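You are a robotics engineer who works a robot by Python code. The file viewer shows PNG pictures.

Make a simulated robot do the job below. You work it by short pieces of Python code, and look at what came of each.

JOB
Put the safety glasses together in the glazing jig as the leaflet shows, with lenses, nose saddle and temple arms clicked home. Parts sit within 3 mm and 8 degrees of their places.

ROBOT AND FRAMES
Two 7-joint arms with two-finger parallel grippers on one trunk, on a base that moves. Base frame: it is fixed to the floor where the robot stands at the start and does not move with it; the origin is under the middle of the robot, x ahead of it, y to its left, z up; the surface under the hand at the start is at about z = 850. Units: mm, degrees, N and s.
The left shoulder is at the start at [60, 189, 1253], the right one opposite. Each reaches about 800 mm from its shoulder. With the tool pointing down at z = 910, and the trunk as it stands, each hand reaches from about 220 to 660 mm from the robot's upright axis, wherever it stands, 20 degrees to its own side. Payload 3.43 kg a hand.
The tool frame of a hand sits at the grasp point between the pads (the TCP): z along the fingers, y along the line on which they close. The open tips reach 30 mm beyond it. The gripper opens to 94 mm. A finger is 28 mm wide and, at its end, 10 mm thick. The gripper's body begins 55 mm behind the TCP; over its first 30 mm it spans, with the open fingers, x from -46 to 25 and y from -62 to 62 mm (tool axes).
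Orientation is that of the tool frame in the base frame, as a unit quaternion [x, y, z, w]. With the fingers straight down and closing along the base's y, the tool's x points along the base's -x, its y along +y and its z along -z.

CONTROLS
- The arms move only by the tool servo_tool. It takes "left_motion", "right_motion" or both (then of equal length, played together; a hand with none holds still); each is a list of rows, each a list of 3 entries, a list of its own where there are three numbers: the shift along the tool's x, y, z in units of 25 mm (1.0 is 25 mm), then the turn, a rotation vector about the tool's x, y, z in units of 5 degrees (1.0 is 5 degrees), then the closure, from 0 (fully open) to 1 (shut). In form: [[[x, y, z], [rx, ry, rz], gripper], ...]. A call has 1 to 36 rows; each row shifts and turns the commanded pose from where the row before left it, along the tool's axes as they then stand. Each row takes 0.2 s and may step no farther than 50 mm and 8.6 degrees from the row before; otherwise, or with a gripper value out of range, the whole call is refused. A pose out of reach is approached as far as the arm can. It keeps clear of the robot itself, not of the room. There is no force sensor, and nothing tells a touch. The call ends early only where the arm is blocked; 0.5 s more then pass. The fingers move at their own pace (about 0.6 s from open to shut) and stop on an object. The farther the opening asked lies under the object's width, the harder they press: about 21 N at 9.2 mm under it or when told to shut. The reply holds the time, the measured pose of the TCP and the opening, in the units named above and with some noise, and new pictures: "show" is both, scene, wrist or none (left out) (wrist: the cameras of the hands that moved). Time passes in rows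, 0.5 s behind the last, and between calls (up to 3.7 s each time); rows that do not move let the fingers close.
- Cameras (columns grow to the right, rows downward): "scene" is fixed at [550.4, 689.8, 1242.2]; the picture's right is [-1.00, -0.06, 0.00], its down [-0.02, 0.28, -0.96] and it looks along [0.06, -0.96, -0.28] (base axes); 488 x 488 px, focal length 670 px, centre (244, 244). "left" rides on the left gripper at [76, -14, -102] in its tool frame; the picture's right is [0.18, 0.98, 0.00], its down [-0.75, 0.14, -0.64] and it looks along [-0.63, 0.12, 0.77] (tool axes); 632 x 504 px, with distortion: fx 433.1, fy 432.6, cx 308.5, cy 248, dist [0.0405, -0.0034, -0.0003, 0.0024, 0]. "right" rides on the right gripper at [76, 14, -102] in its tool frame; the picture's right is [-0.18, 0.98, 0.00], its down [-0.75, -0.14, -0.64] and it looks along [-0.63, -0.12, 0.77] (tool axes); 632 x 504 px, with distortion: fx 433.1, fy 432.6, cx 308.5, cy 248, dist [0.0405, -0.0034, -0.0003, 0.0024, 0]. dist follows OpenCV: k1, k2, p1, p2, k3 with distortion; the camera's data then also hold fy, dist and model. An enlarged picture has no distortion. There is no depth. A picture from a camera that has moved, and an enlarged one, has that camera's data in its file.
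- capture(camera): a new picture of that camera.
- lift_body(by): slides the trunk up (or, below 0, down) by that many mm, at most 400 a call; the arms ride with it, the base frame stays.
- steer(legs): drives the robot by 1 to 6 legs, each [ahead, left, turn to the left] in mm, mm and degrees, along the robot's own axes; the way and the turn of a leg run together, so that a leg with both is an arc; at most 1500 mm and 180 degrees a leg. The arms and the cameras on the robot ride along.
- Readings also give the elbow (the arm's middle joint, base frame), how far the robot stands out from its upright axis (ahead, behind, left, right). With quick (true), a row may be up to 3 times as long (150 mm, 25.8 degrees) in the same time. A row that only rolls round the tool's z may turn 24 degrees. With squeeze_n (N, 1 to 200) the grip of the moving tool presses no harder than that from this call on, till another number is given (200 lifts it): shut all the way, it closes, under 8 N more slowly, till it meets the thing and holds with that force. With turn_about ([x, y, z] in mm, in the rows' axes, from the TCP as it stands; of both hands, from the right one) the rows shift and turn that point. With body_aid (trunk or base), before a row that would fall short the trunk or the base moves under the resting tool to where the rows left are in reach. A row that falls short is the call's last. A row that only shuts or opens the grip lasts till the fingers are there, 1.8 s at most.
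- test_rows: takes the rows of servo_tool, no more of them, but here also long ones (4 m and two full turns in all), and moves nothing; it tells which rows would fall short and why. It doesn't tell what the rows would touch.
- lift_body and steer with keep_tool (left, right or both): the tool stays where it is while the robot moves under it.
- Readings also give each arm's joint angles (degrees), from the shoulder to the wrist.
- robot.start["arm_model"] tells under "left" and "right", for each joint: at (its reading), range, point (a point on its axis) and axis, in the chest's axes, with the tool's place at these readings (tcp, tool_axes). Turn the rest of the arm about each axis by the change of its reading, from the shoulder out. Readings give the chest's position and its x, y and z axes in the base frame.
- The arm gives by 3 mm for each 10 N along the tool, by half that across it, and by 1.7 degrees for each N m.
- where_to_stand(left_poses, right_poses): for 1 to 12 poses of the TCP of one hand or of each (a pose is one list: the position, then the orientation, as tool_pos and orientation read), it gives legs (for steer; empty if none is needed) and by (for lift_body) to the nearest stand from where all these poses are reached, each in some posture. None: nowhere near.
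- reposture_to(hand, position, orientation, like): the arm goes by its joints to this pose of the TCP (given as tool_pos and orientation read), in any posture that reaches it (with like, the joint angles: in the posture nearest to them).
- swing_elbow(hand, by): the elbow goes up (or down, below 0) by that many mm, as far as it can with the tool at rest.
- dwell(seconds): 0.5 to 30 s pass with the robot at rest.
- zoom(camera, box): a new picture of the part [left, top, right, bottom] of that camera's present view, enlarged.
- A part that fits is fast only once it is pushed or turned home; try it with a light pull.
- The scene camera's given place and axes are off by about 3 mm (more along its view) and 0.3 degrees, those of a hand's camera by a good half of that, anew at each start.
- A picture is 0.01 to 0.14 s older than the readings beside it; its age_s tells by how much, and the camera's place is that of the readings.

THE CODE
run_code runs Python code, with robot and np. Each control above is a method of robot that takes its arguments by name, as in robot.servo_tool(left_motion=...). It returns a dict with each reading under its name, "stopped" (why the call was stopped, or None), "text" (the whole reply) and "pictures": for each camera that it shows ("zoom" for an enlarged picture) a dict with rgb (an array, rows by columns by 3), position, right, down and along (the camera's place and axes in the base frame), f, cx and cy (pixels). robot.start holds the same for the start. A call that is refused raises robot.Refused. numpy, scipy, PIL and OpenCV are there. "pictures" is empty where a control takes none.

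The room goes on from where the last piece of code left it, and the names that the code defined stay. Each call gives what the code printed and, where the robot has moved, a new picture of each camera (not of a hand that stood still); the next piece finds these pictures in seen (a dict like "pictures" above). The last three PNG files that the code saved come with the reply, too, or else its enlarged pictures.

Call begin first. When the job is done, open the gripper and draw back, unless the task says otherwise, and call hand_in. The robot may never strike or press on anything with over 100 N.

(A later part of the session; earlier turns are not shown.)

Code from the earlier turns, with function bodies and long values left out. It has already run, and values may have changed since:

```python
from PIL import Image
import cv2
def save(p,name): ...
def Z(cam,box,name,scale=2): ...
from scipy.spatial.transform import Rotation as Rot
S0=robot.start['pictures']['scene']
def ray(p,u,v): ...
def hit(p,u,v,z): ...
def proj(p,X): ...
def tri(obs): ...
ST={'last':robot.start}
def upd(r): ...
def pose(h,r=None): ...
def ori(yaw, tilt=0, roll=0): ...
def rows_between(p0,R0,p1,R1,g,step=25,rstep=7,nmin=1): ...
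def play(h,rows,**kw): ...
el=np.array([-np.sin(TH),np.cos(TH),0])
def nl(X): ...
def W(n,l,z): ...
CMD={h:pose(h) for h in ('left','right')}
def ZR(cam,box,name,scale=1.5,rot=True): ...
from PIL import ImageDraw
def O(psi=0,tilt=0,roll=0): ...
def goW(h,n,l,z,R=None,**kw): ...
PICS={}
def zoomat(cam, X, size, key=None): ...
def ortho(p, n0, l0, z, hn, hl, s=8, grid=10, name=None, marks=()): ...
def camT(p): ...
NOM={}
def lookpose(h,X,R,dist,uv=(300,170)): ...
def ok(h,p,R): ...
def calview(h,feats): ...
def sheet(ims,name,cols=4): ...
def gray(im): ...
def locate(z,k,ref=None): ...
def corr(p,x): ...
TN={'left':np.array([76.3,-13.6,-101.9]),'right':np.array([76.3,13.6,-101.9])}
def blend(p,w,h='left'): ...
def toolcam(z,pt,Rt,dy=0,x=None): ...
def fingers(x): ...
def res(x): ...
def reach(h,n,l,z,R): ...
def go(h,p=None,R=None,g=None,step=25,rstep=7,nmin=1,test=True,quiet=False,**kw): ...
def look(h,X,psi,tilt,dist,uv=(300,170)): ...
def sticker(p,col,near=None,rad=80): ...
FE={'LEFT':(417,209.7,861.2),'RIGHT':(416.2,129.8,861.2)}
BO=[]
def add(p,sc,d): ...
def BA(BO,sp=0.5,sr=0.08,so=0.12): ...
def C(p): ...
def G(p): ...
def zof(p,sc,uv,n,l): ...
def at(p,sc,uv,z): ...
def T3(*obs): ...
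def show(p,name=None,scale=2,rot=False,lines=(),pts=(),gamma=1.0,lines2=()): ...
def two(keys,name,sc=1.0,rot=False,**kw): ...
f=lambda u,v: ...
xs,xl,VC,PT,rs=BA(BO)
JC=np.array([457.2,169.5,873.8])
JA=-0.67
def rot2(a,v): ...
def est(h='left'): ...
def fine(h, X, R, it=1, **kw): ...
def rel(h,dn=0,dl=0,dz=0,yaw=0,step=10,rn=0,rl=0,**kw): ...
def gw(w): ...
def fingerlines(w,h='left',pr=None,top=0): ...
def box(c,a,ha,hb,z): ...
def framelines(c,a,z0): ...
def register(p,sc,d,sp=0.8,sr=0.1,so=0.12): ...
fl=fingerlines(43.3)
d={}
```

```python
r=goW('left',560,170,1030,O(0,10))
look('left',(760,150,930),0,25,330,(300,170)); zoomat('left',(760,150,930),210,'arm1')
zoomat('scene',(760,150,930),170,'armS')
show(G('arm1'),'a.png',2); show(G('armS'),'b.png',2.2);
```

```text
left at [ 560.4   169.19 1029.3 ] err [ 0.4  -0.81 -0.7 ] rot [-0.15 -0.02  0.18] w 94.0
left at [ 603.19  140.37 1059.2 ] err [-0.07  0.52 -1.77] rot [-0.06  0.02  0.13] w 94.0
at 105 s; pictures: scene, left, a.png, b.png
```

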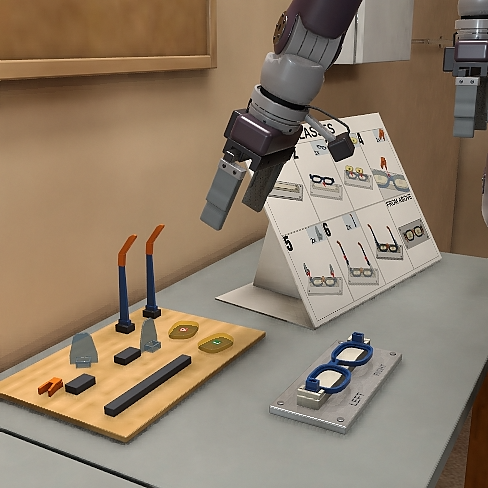

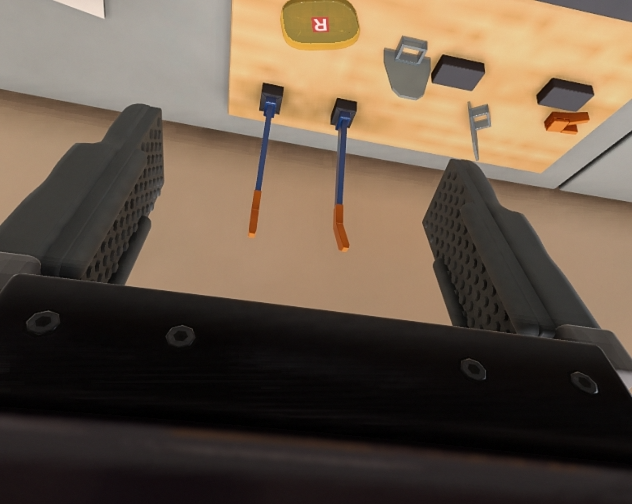

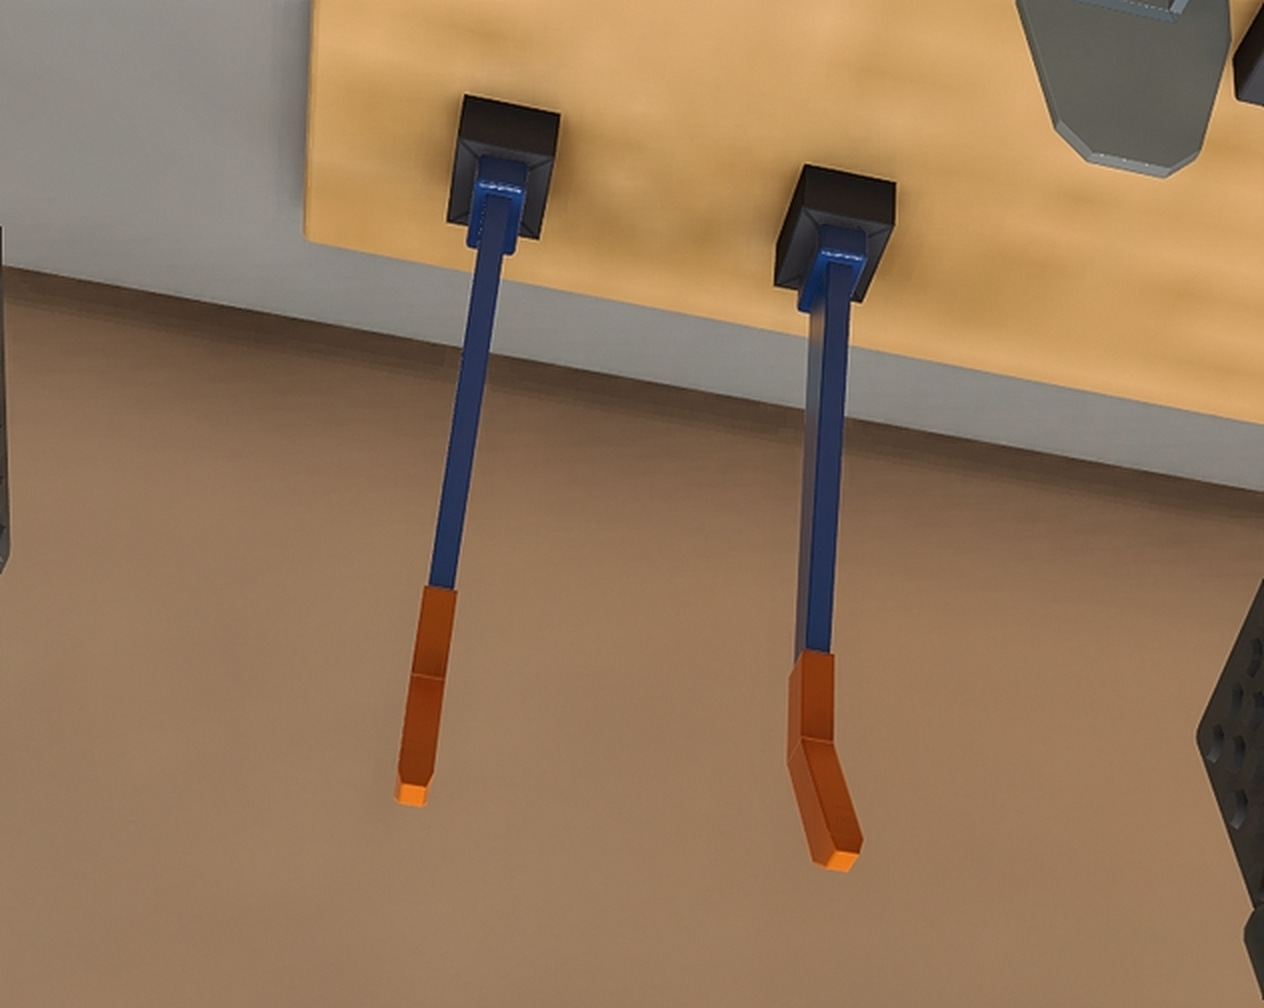

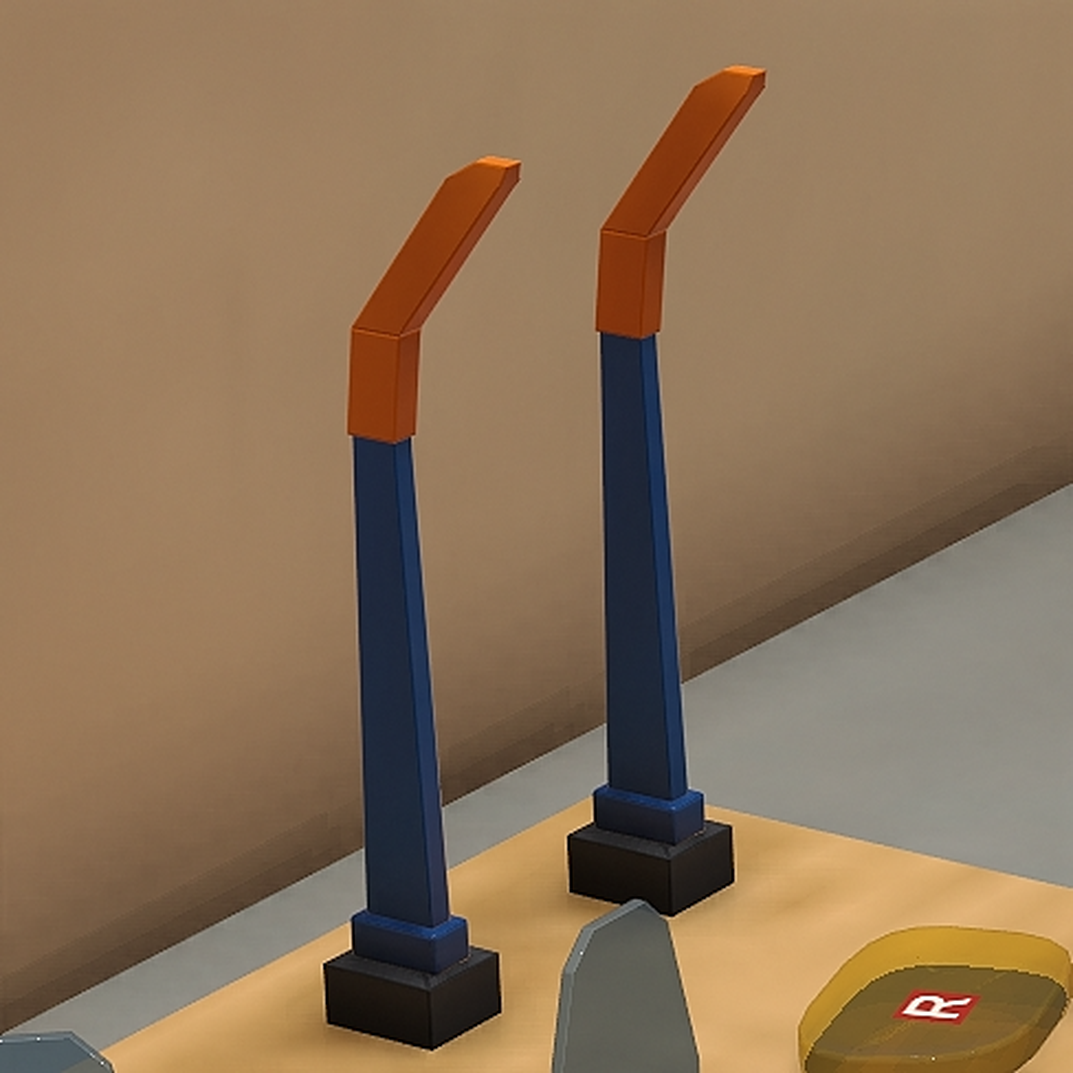

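```python
add('arm1',2,dict(a1bm=(805,164),a1bp=(896,181),a1sm=(804,650),a1sp=(834,655),a1km=(802,738),a1kp=(833,743),a1tm=(834,850),a1tp=(859,854),
 a2bm=(465,95),a2bp=(561,113),a2sm=(425,586),a2sp=(457,591),a2km=(412,674),a2kp=(445,679),a2tm=(400,783),a2tp=(427,787)))
add('armS',2.2,dict(a1bm=(501,1013),a1bp=(433,1050),a1sm=(415,434),a1sp=(396,444),a1km=(420,327),a1kp=(401,336),a1tm=(521,162),a1tp=(505,169),
 a2bm=(735,883),a2bp=(672,916),a2sm=(661,330),a2sp=(643,339),a2km=(666,229),a2kp=(648,237),a2tm=(766,69),a2tp=(751,76)))
fu=dict(robot.capture(camera='left')['pictures']['left']); fu['cam']='left'; fu['tool']=pose('left'); PICS['arm1f']=fu
add('arm1f',1,dict(r=sticker(fu,'r',PT['r'],20)[0]))
VC_old=dict(VC)
xs,xl,V2,PT2,rs=BA(BO); print(xs,xl,np.sqrt((rs**2).mean()),np.abs(rs).max())
for k in PT2:
    if k[0]=='a': print(k,PT2[k]); PT[k]=PT2[k]
print([ (k,(PT2[k]-PT[k]).round(1).tolist()) for k in ('g','r','jLwn','jRwn','peg')])
VC[('left',)+tuple(fu['position'])]=V2[('left',)+tuple(fu['position'])]
print('table far edge',at('arm1',2,(0,268),854),at('arm1',2,(1260,492),854))
S0c=dict(S0); S0c['cam']='scene'; print('edge scene',at(S0c,1,(10,372),854),at(S0c,1,(250,243),854))
rimpx=[(160,205),(165,163),(192,122),(248,88),(335,73),(485,76),(555,90),(610,125),(632,165),(642,200),(624,290),(596,355),(560,392),(520,409),(450,419),(335,418),(250,405),(205,385),(175,350),(160,295)]
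RIM=np.array([rot2(0.88,(479-y/9-451.75,249.5-x/9-204.9,0))[:2] for x,y in rimpx]); print(RIM.T)
def offset(P,d):
    n=len(P); out=[]
    for i in range(n):
        e1=P[i]-P[i-1]; e2=P[(i+1)%n]-P[i]; n1=np.array([e1[1],-e1[0]])/np.linalg.norm(e1); n2=np.array([e2[1],-e2[0]])/np.linalg.norm(e2)
        if n1@P[i]<0: n1,n2=-n1,-n2
        out.append(P[i]+d*(n1+n2)/(1+n1@n2))
    return np.array(out)
def lensline(side,c,a,z,d=-1.4):
    P=offset(RIM,d)*[1,1 if side=='L' else -1]
    return [np.array([c[0],c[1],0])+rot2(a,(x,y,z)) for x,y in list(P)+[P[0]]]
def stick_ang(k,col):
    p=G(k); c,h=sticker(PICS[k],col,PT[col]); X=np.array([nl(hit(p,u,v,865.05))[:2] for u,v in h]).astype(np.float32)
    (cx,cy),wh,a=cv2.minAreaRect(X); return (cx,cy,wh,(a+45)%90-45)
for k in ('lens1','lens2','lens3'): print(k,stick_ang(k,'g'),stick_ang(k,'r'))
```

```text
[ 3.32  4.24  3.81  0.12 -0.17  0.22] [0.39 2.57 0.2  0.2  0.23 0.23] 0.13195916401292673 0.5551635752806771
a1bm [750.02 176.81 861.94]
a1bp [750.16 193.2  862.02]
a1km [753.62 182.32 973.71]
a1kp [753.43 187.12 973.76]
a1sm [755.74 182.35 956.72]
a1sp [755.6  187.15 956.7 ]
a1tm [ 732.53  183.22 1002.25]
a1tp [ 732.75  186.78 1002.12]
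a2bm [748.4  117.27 862.19]
a2bp [748.72 133.77 862.22]
a2km [751.94 122.96 973.77]
a2kp [751.86 127.84 973.78]
a2sm [753.92 122.86 956.96]
a2sp [753.89 127.74 956.9 ]
a2tm [ 730.8   124.   1002.54]
a2tp [ 731.14  127.56 1002.3 ]
[('g', [-0.0, -0.4, -0.3]), ('r', [-0.2, -0.6, -0.3]), ('jLwn', [-0.0, -0.1, -0.9]), ('jRwn', [-0.2, -0.1, -1.3]), ('peg', [-0.2, -0.2, 0.2])]
table far edge [825.09  28.5  854.  ] [827.15 296.53 854.  ]
edge scene [817.14 339.21 854.  ] [ 825.76 -299.78  854.  ]
[[  4.06   8.73  13.34  17.21  19.02  18.95  17.51  13.72   9.31   5.44  -4.59 -11.86 -16.03 -17.99 -19.22 -19.31 -18.01 -15.86 -12.02  -5.94]
 [ 26.89  26.4   23.47  17.31   7.67  -9.   -16.8  -22.97 -25.48 -26.65 -24.81 -21.81 -17.87 -13.46  -5.7    7.08  16.55  21.58  24.97  26.73]]
lens1 (626.426025390625, 163.32472229003906, (10.840091705322266, 10.849257469177246), -11.640571594238281) (687.0745239257812, 149.76638793945312, (10.390113830566406, 10.37350082397461), 15.500651359558105)
lens2 (626.3443603515625, 163.3581085205078, (10.960213661193848, 10.971053123474121), -11.421989440917969) (687.3826904296875, 149.6803436279297, (10.524978637695312, 10.67405891418457), 15.399277687072754)
lens3 (626.1884765625, 163.28030395507812, (10.933361053466797, 10.94438362121582), -11.75323486328125) (687.4165649414062, 149.5926055908203, (10.473891258239746, 10.423796653747559), 16.018320083618164)
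at 105 s; pictures: none, as the robot has not moved
```

```python
r=goW('left',540,260,990,O(0,0),g=gw(46))
def bodyview(name):
    z=zoomat('scene',(540,260,1060),270); q=G(z); pt,Rt=est()
    return q,pt,Rt
def planeview(q,pt,Rt,ax,s=3):
    jj,ii=np.meshgrid(np.arange(-120*s,120*s),np.arange(-190*s,40*s))
    T=np.zeros(jj.shape+(3,)); T[...,ax]=jj/s; T[...,2]=ii/s
    uv=proj(q,pt+Rt.apply(T.reshape(-1,3))).reshape(jj.shape+(2,)).astype(np.float32)
    im=Image.fromarray(cv2.remap(np.asarray(q['rgb']).astype(np.uint8),uv[...,0]-.5,uv[...,1]-.5,cv2.INTER_CUBIC)); d=ImageDraw.Draw(im,'RGBA')
    for a in range(-120,120,20): d.line([((a+120)*s,0),((a+120)*s,im.height)],fill=(255,0,255,90)); d.text(((a+120)*s+2,2),str(a),fill=(255,0,0))
    for a in range(-180,40,20): d.line([(0,(a+190)*s),(im.width,(a+190)*s)],fill=(255,0,255,90)); d.text((2,(a+190)*s),str(a),fill=(255,0,0))
    return im
r=go('left',R=O(29,0)); a=planeview(*bodyview(1),0)
r=go('left',R=O(119,0)); b=planeview(*bodyview(1),1)
sheet([a,b],'a.png',2)
```

```text
left at [540.15 261.37 987.5 ] err [ 0.15  1.37 -2.5 ] rot [-0.06 -0.25  0.04] w 46.3
left at [540.81 260.9  988.  ] err [ 0.81  0.9  -2.  ] rot [-0.05  0.1  -0.1 ] w 46.3
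left at [540.95 261.07 987.8 ] err [ 0.95  1.07 -2.2 ] rot [ 0.18 -0.18  0.3 ] w 46.3
at 111 s; pictures: scene, left, a.png
```

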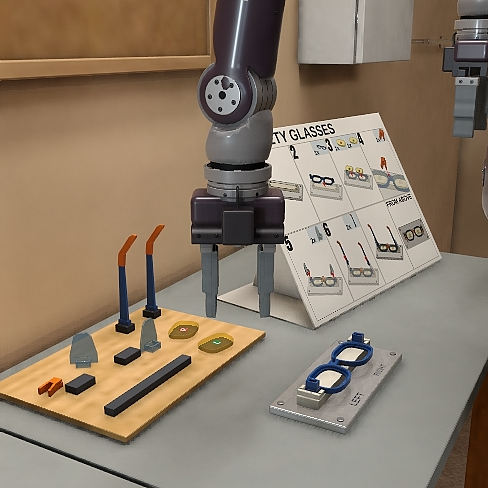

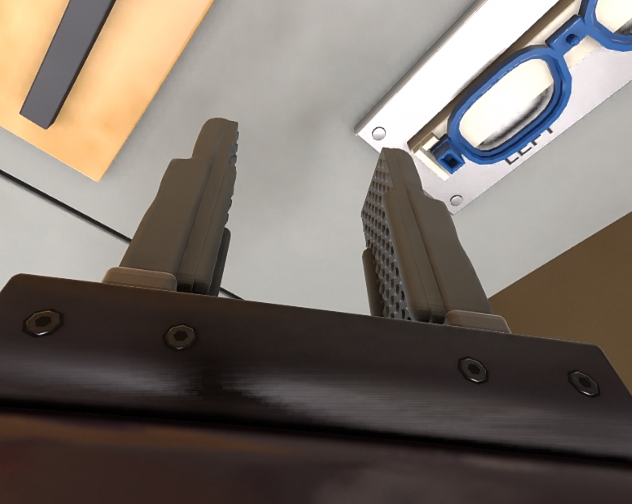

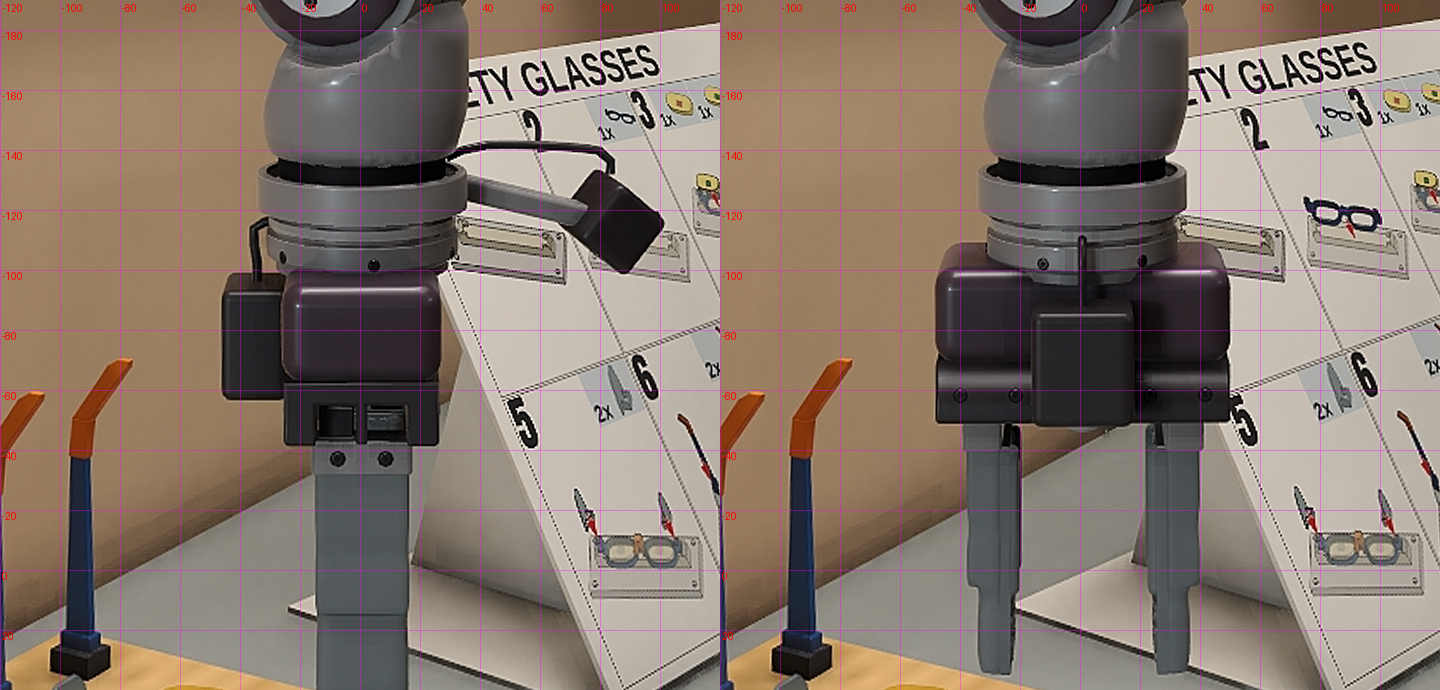

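```python
LC={'L':((626.3,163.3),-11.6),'R':((687.3,149.7),15.6)}
ln=[lensline(s,*LC[s],866.7) for s in 'LR']; ln2=[lensline(s,*LC[s],860.4) for s in 'LR']
show(G('lens2'),'a.png',1.8,lines=ln,lines2=ln2); show(G('lensS'),'b.png',2.2,lines=ln,lines2=ln2);
```

```text
at 111 s; pictures: a.png, b.png
```

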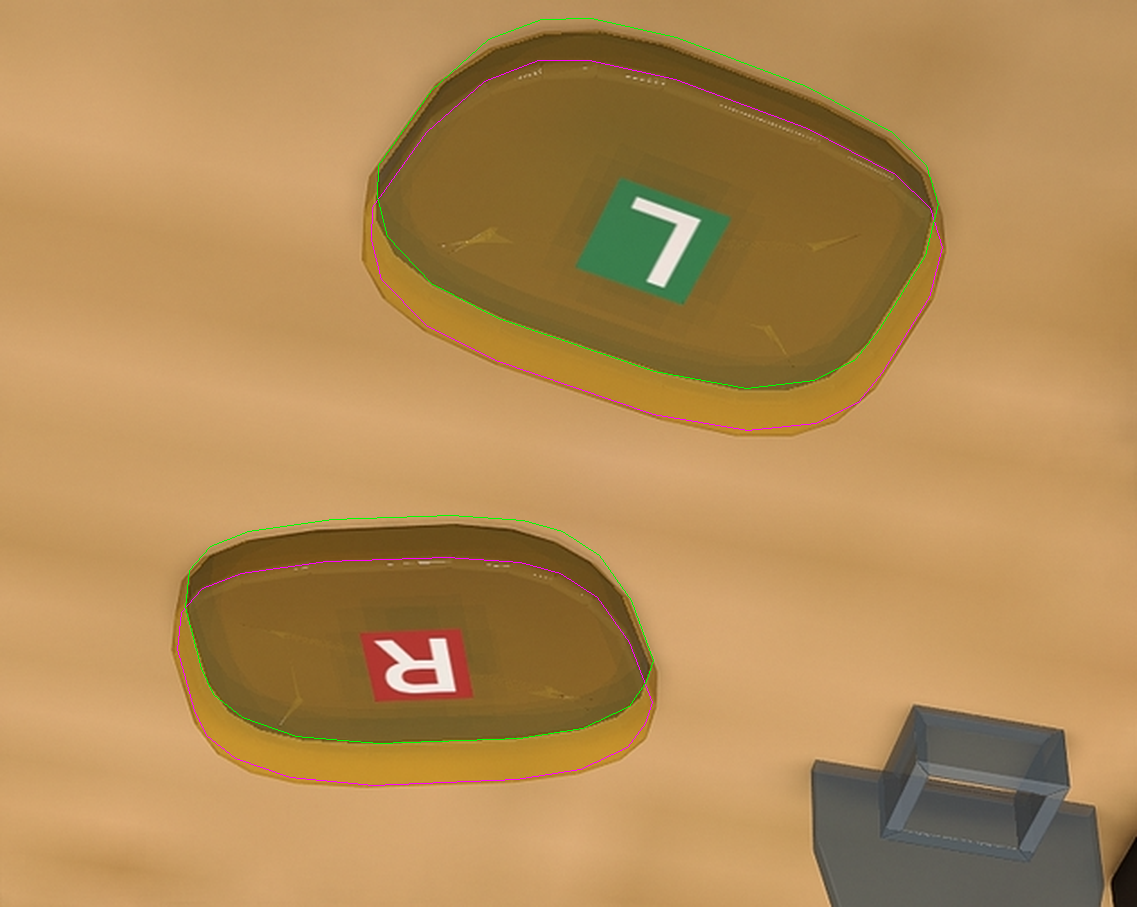

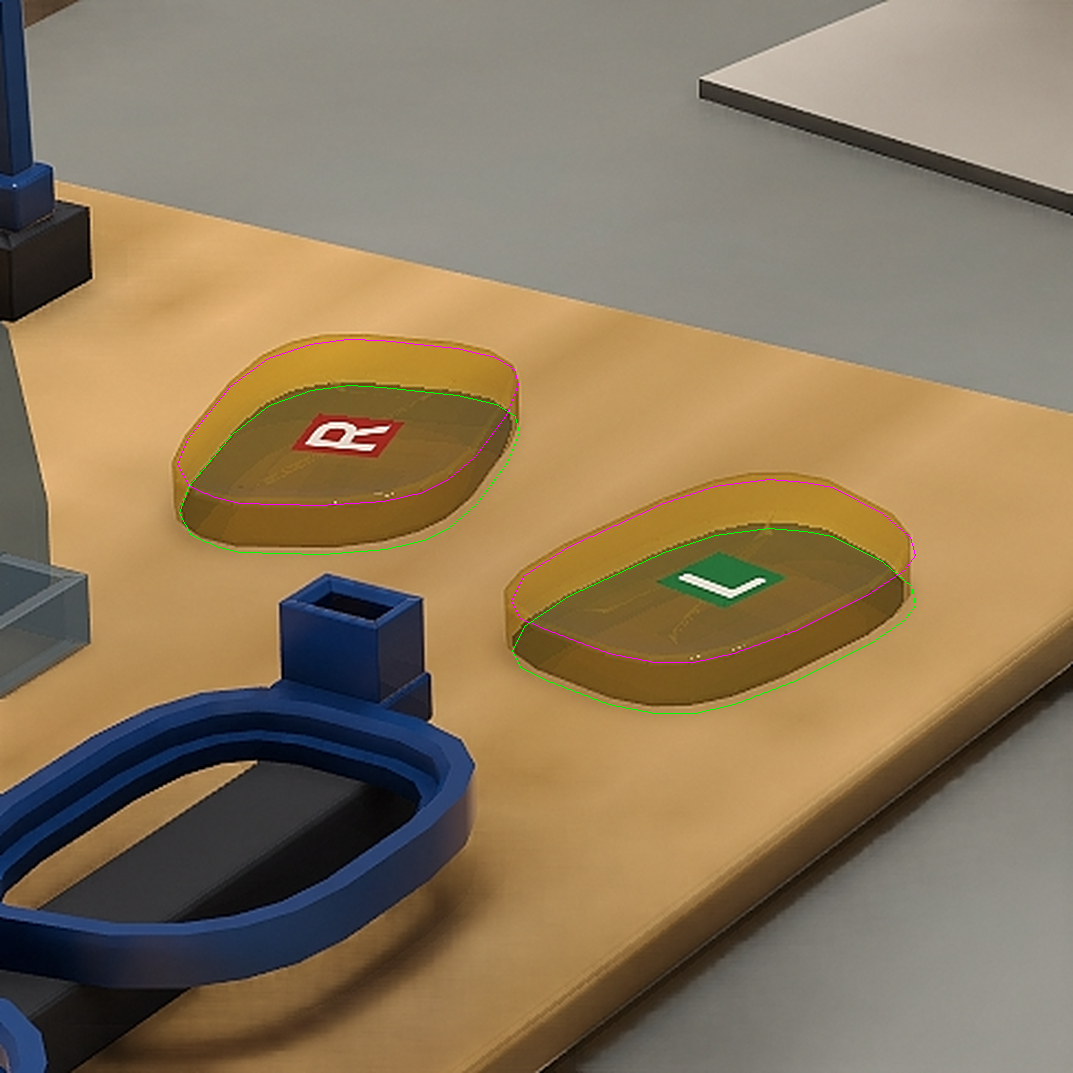

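```python
HIST=[]
def note_est(h='left'):
    pe,Re=est(h); HIST.append((CMD[h][0].copy(),CMD[h][1],pe-CMD[h][0],(Re*CMD[h][1].inv()).as_rotvec(degrees=True))); return pe,Re
def bias(h='left',rad=45):
    p,R=CMD[h]; E=[]
    for x in HIST[::-1]:
        if np.linalg.norm(x[0]-p)<rad and (x[1]*R.inv()).magnitude()<np.radians(4): E.append(np.r_[x[2],x[3]])
        else: break
    E=np.array(E); return E.mean(0),E.std(0),len(E)
def place(X,R,via=(),step=8,h='left'):
    # go through the via offsets (n,l,z) to X, steering by the mean of the readings
    for d in list(via)+[(0,0,0)]:
        note_est(h) if not HIST or np.linalg.norm(HIST[-1][0]-CMD[h][0])>1e-6 else None
        b,s,n=bias(h)
        go(h,W(*(np.array(X,float)+d))-b[:3],Rot.from_rotvec(-b[3:],degrees=True)*R,step=step,quiet=True,nmin=2)
        pe,Re=note_est(h)
    b,s,n=bias(h); print('now',nl(pe),'mean-based',nl(CMD[h][0]+b[:3]),'sd',s[:3],n,'rot',nl((Re*R.inv()).as_rotvec(degrees=True)),'w',ST['last'][h+'_width'])
def mpose(h='left'):
    b,s,n=bias(h); return CMD[h][0]+b[:3],Rot.from_rotvec(b[3:],degrees=True)*CMD[h][1]
def rel(h,dn=0,dl=0,dz=0,yaw=0,step=10,rn=0,rl=0,**kw):
    R=Rot.from_rotvec(W(rn,rl,yaw),degrees=True)*CMD[h][1]
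    go(h,CMD[h][0]+W(dn,dl,dz),R,step=step,quiet=True,**kw)
    pe,Re=note_est(h); print('rel ->',nl(pe),'cmd',nl(CMD[h][0]),'d',nl(pe-CMD[h][0]),'w',ST['last'][h+'_width'])
c,a=LC['L']; c=np.array([*c,0])+rot2(a,(0.4,0,0)); R=O(90+a)
r=goW('left',c[0],c[1],960,R,g=gw(47))
place((c[0],c[1],892),R,via=[(0,0,40),(0,0,28),(0,0,18),(0,0,10),(0,0,4)])
ln=[lensline('L',c,a,867,-1.1)]
zoomat('scene',(c[0],c[1],870),75,'t1'); zoomat('left',(c[0],c[1],865),70,'t2'); two(['t1','t2'],'a.png',1.4,lines=fingerlines(47,pr=mpose()),lines2=ln)
```

```text
left at [626.97 162.49 958.8 ] err [ 0.28 -0.73 -1.2 ] rot [ 0.    0.   -0.17] w 46.3
now [626.03 164.05 892.62] mean-based [626.58 163.36 892.1 ] sd [0.35 0.83 0.77] 6 rot [-0.13  0.13 -0.02] w 46.3
at 119 s; pictures: scene, left, a.png
```

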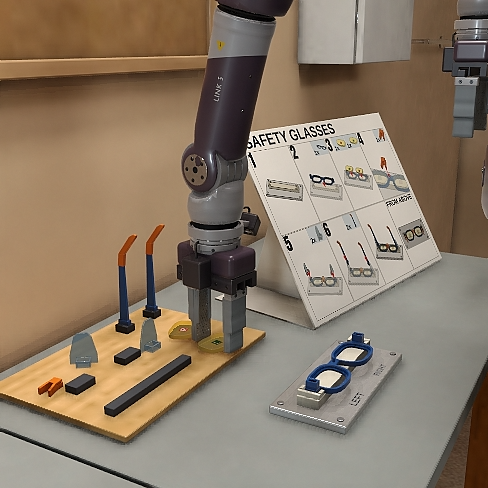

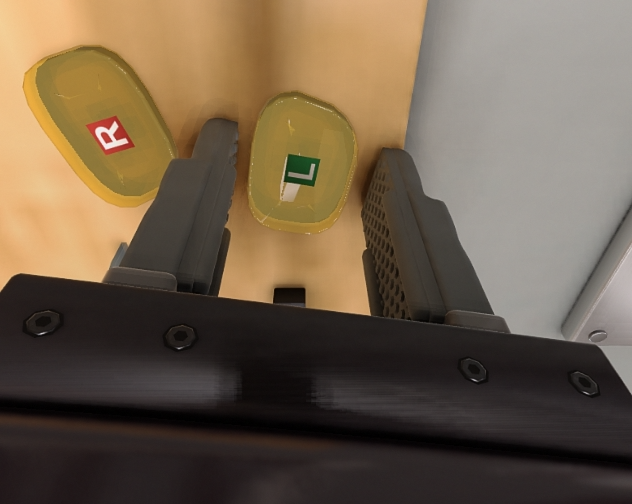

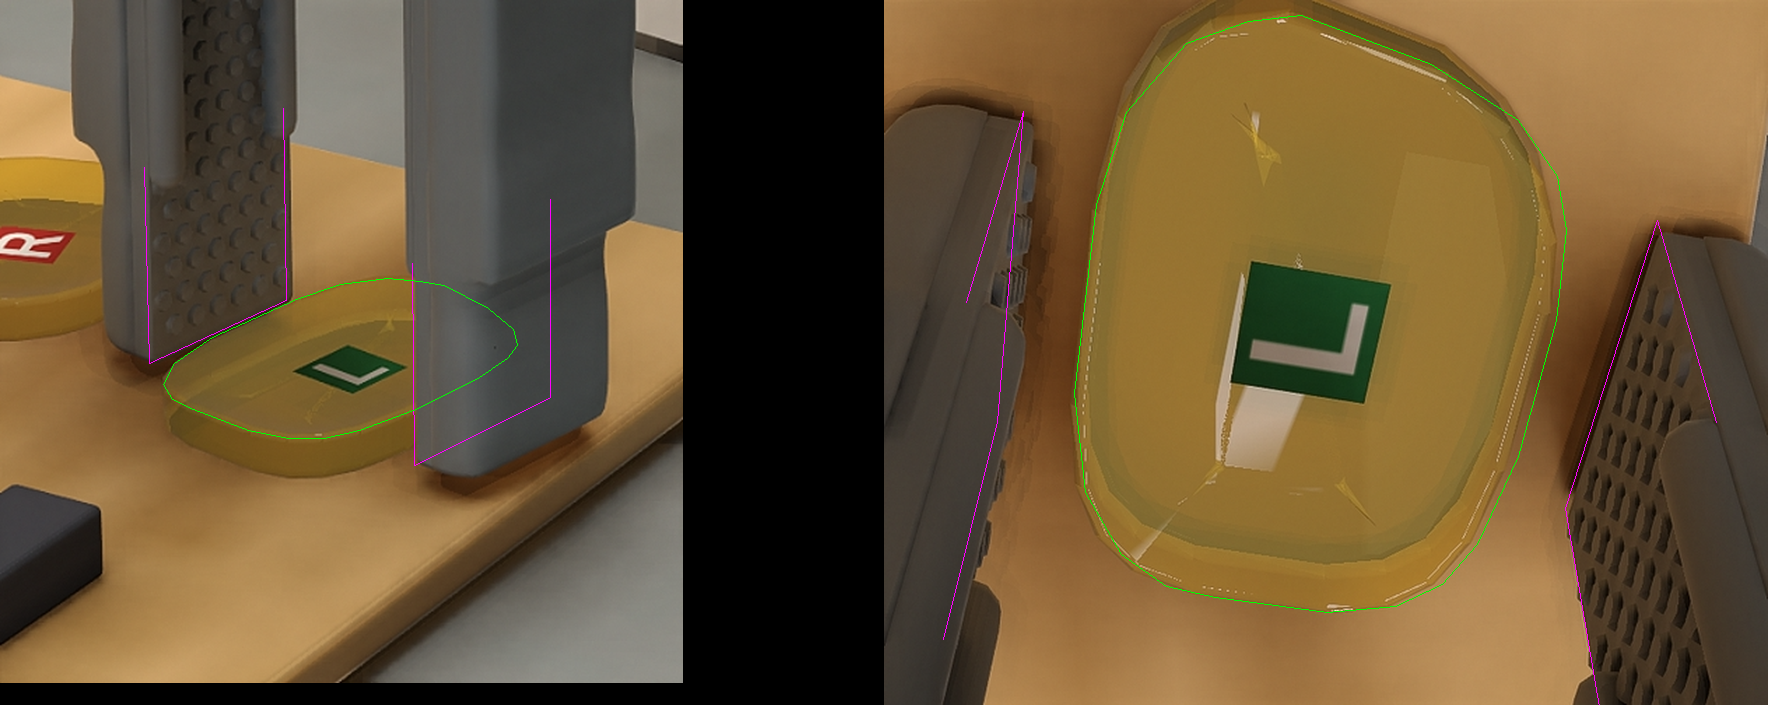

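```python
rel('left',dz=-0.9,nmin=2)
r=go('left',g=gw(40),nmin=3)
r=go('left',g=1,nmin=6,squeeze_n=14)
note_est(); gpose=mpose()
zoomat('left',(c[0],c[1],865),70,'t1')
rel('left',dz=20,step=5)
zoomat('left',(c[0],c[1],885),70,'t2'); zoomat('scene',(c[0],c[1],885),75,'t3')
def inhand(k,col,ztool):
    p=PICS[k]; q=G(k); cc,Rc=camT(p); Rt=Rc*NOM['left'][1].inv(); pt=cc-Rt.apply(TN['left']); o=toolcam(p,pt,Rt)
    c_,h=sticker(p,col); X=np.array([hit(o,u,v,ztool)[:2] for u,v in h]).astype(np.float32)
    (cx,cy),wh,a=cv2.minAreaRect(X); return np.round([cx,cy,*wh,(a+45)%90-45],2)
zt=gpose[0][2]-865.05; print(zt,inhand('t1','g',zt),inhand('t2','g',zt))
two(['t3','t2'],'a.png',1.3)
```

```text
rel -> [625.9  163.45 891.59] cmd [626.13 162.45 893.58] d [-0.24  1.01 -2.  ] w 46.3
left at [625.74 163.24 891.5 ] err [-0.4   0.8  -2.08] rot [ 0.1  -0.09 -0.2 ] w 40.3
left at [625.78 163.15 891.5 ] err [-0.35  0.71 -2.08] rot [ 0.26 -0.07 -0.3 ] w 34.7
rel -> [625.7  163.47 911.25] cmd [626.13 162.45 913.58] d [-0.43  1.02 -2.33] w 34.7
26.224226989325416 [ 0.38 -0.04 10.59 10.72  0.06] [ 0.39 -0.08 10.58 10.73  0.36]
at 124 s; pictures: scene, left, a.png
```

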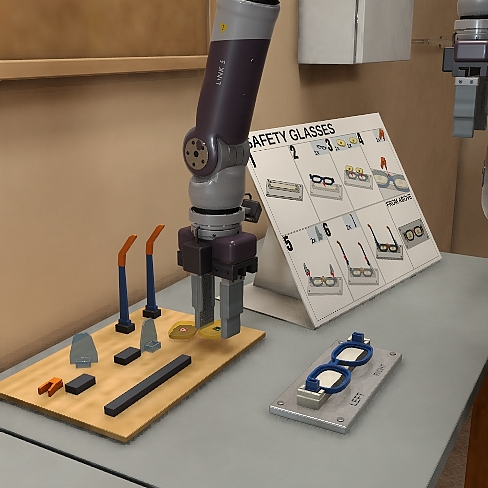

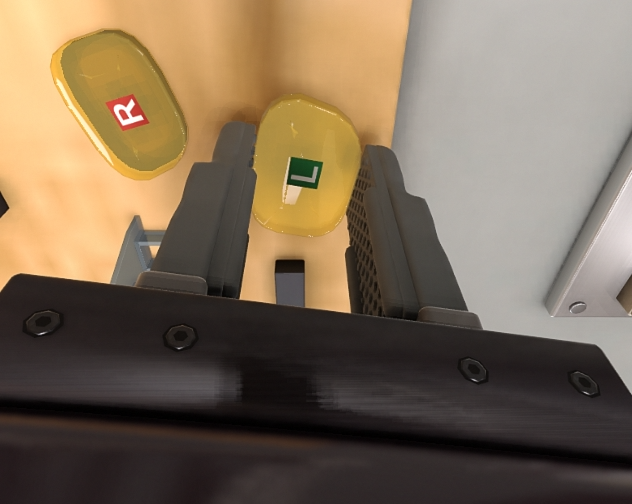

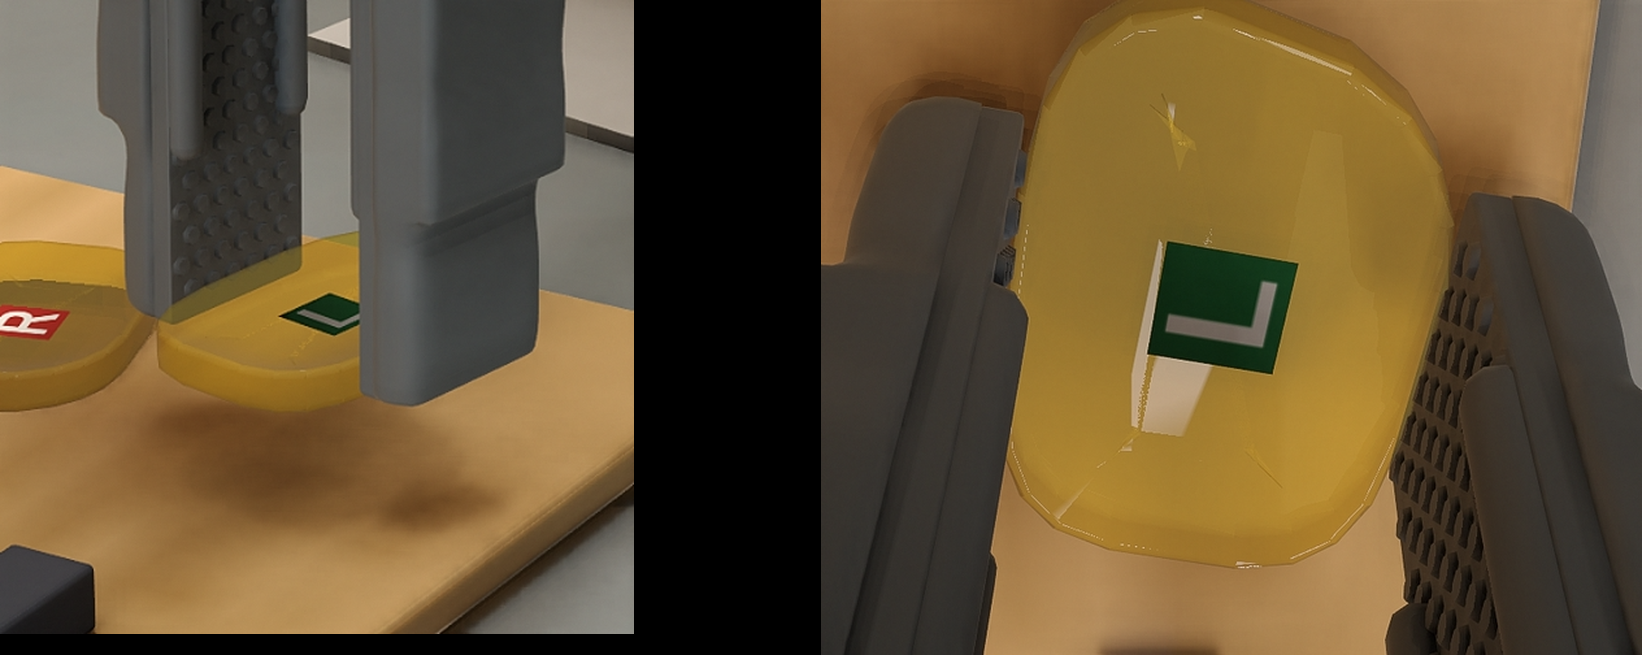

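```python
RC={'L':np.array([451.75,204.9,0]),'R':np.array([450.65,133.95,0])}; FJA=-0.85
rel('left',dz=30,step=10)
R=O(90+FJA); t=RC['L']+[0,0.39,0]
r=goW('left',t[0],t[1],945,R,step=20)
place((t[0],t[1],913),R,via=[(0,0,25),(0,0,17),(0,0,10),(0,0,4)])
zoomat('scene',(t[0],t[1],882),65,'t1'); zoomat('left',(t[0],t[1]-5,882),85,'t2')
zt_=nl(mpose()[0])[2]
two(['t1','t2'],'a.png',1.5,lines=[lensline('L',RC['L'],FJA,879.8,0)]+framelines(JC,FJA,873.7),lines2=[lensline('L',RC['L'],FJA,zt_-24.3,-1.1)])
```

```text
rel -> [625.06 163.4  940.6 ] cmd [626.13 162.45 943.58] d [-1.07  0.96 -2.98] w 34.7
left at [450.83 206.59 943.  ] err [-0.92  1.3  -2.  ] rot [ 0.01 -0.41 -0.04] w 34.7
now [452.01 205.16 911.9 ] mean-based [451.79 205.27 912.82] sd [0.34 0.52 0.52] 6 rot [-0.15  0.01  0.08] w 34.7
at 131 s; pictures: scene, left, a.png
```

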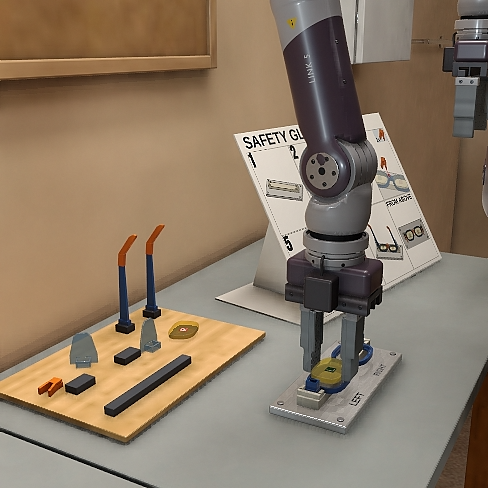

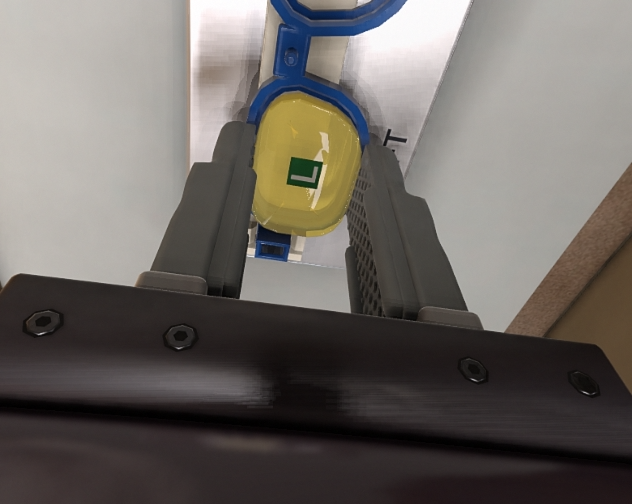

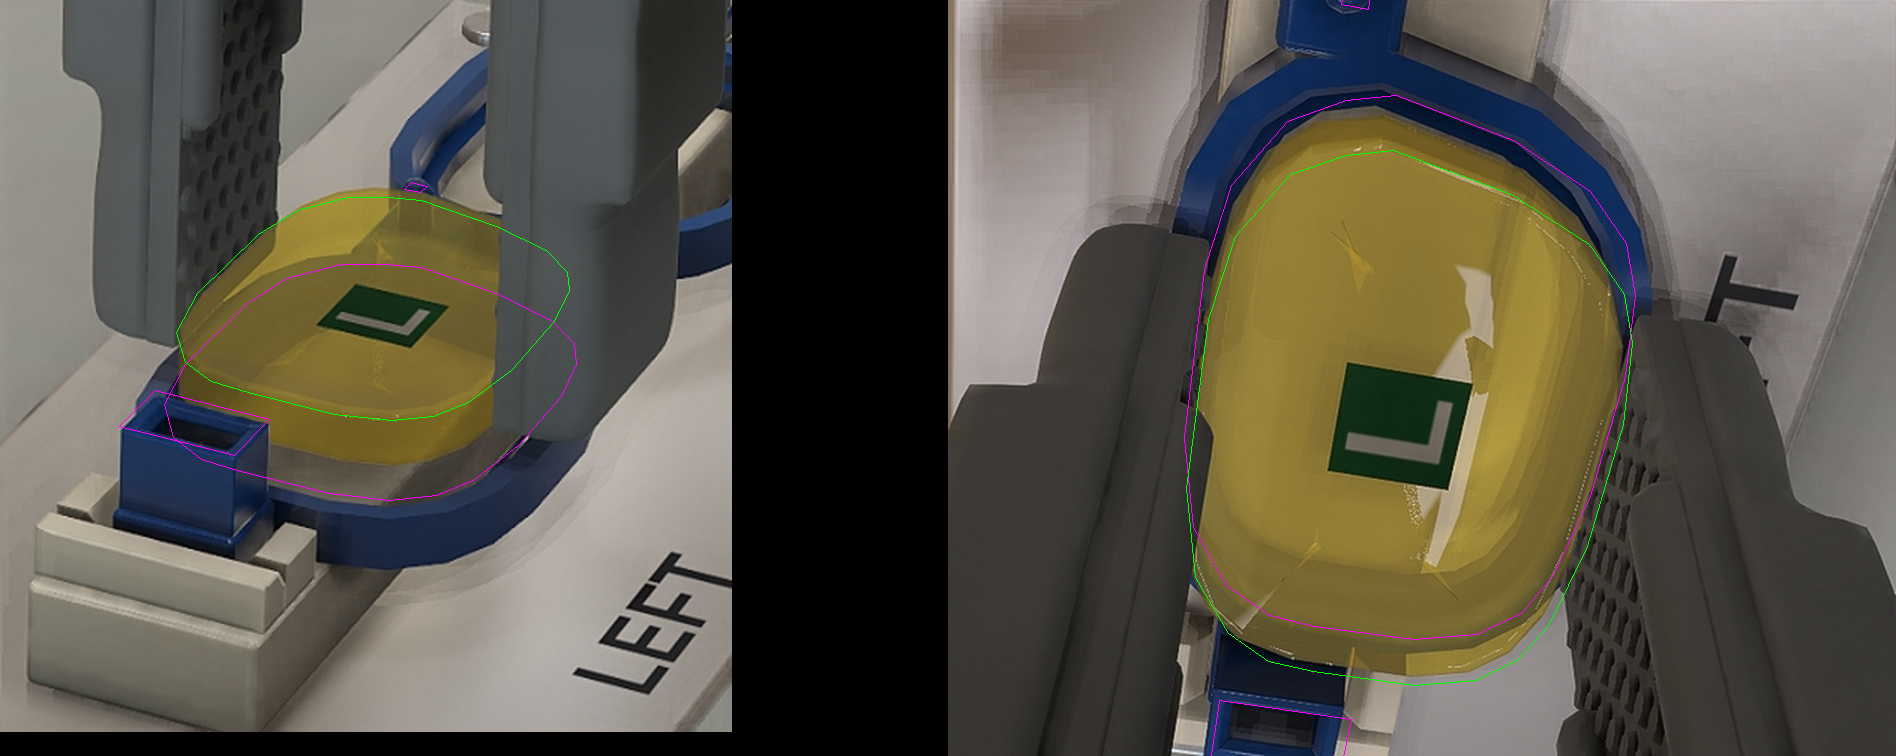

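```python
rel('left',dl=0.3,dz=-2.5,step=1.3)
rel('left',dz=-2.0,step=1)
zoomat('scene',(t[0],t[1],882),65,'t1'); zoomat('left',(t[0],t[1]-5,882),85,'t2')
print(inhand('t2','g',26.2))
two(['t1','t2'],'a.png',1.5)
```

```text
rel -> [452.25 205.11 911.21] cmd [452.57 204.25 912.39] d [-0.32  0.86 -1.18] w 34.7
rel -> [452.5  205.59 907.56] cmd [452.57 204.25 910.39] d [-0.07  1.34 -2.83] w 34.7
[ 0.37 -0.1  10.51 10.63  0.32]
at 133 s; pictures: scene, left, a.png
```

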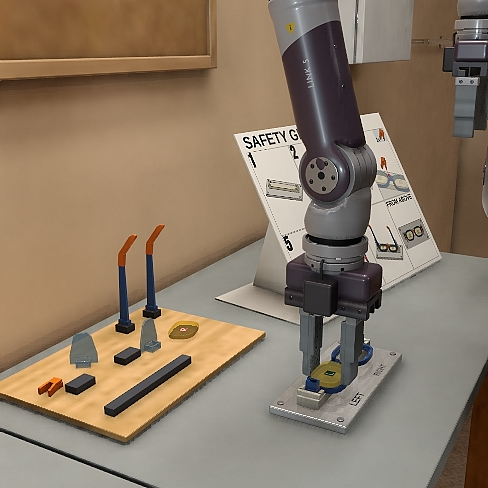

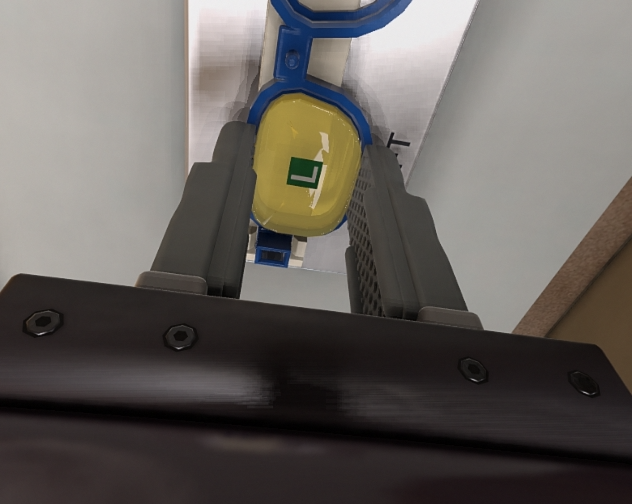

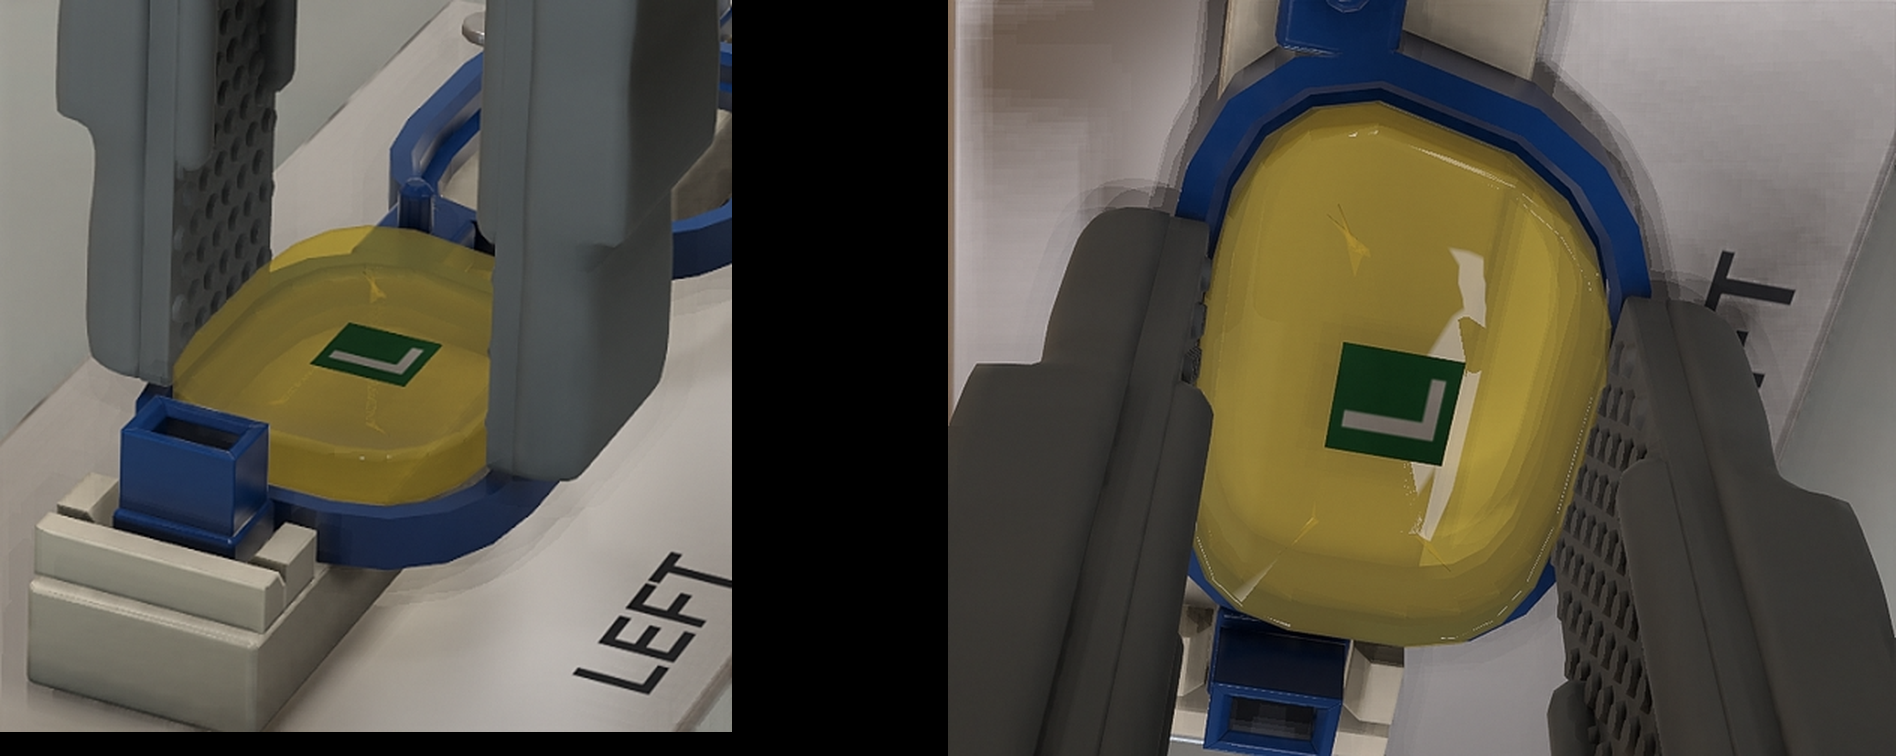

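```python
def stk(col,X,key='tmp'):
    z=zoomat('scene',X,65,key); uv,h=sticker(z,col,X,70); o,d=ray(G(z),*uv); tt=(X[1]-o@el)/(d@el); P=nl(o+tt*d)
    return P
print(stk('g',(451.7,205,883)))
for i in range(2):
    rel('left',dz=-0.8,nmin=2); print(stk('g',(451.7,205,883)))
zoomat('left',(t[0],t[1]-5,882),85,'t2'); print(inhand('t2','g',26.2))
two(['tmp','t2'],'a.png',1.3)
```

```text
[451.52 205.   882.44]
rel -> [451.78 206.9  907.84] cmd [452.57 204.25 909.59] d [-0.79  2.65 -1.75] w 34.7
[450.86 205.   881.79]
rel -> [452.04 206.81 907.85] cmd [452.57 204.25 908.79] d [-0.53  2.56 -0.95] w 34.7
[451.11 205.   881.81]
[ 0.38 -0.1  10.53 10.6   0.42]
at 134 s; pictures: scene, a.png
```

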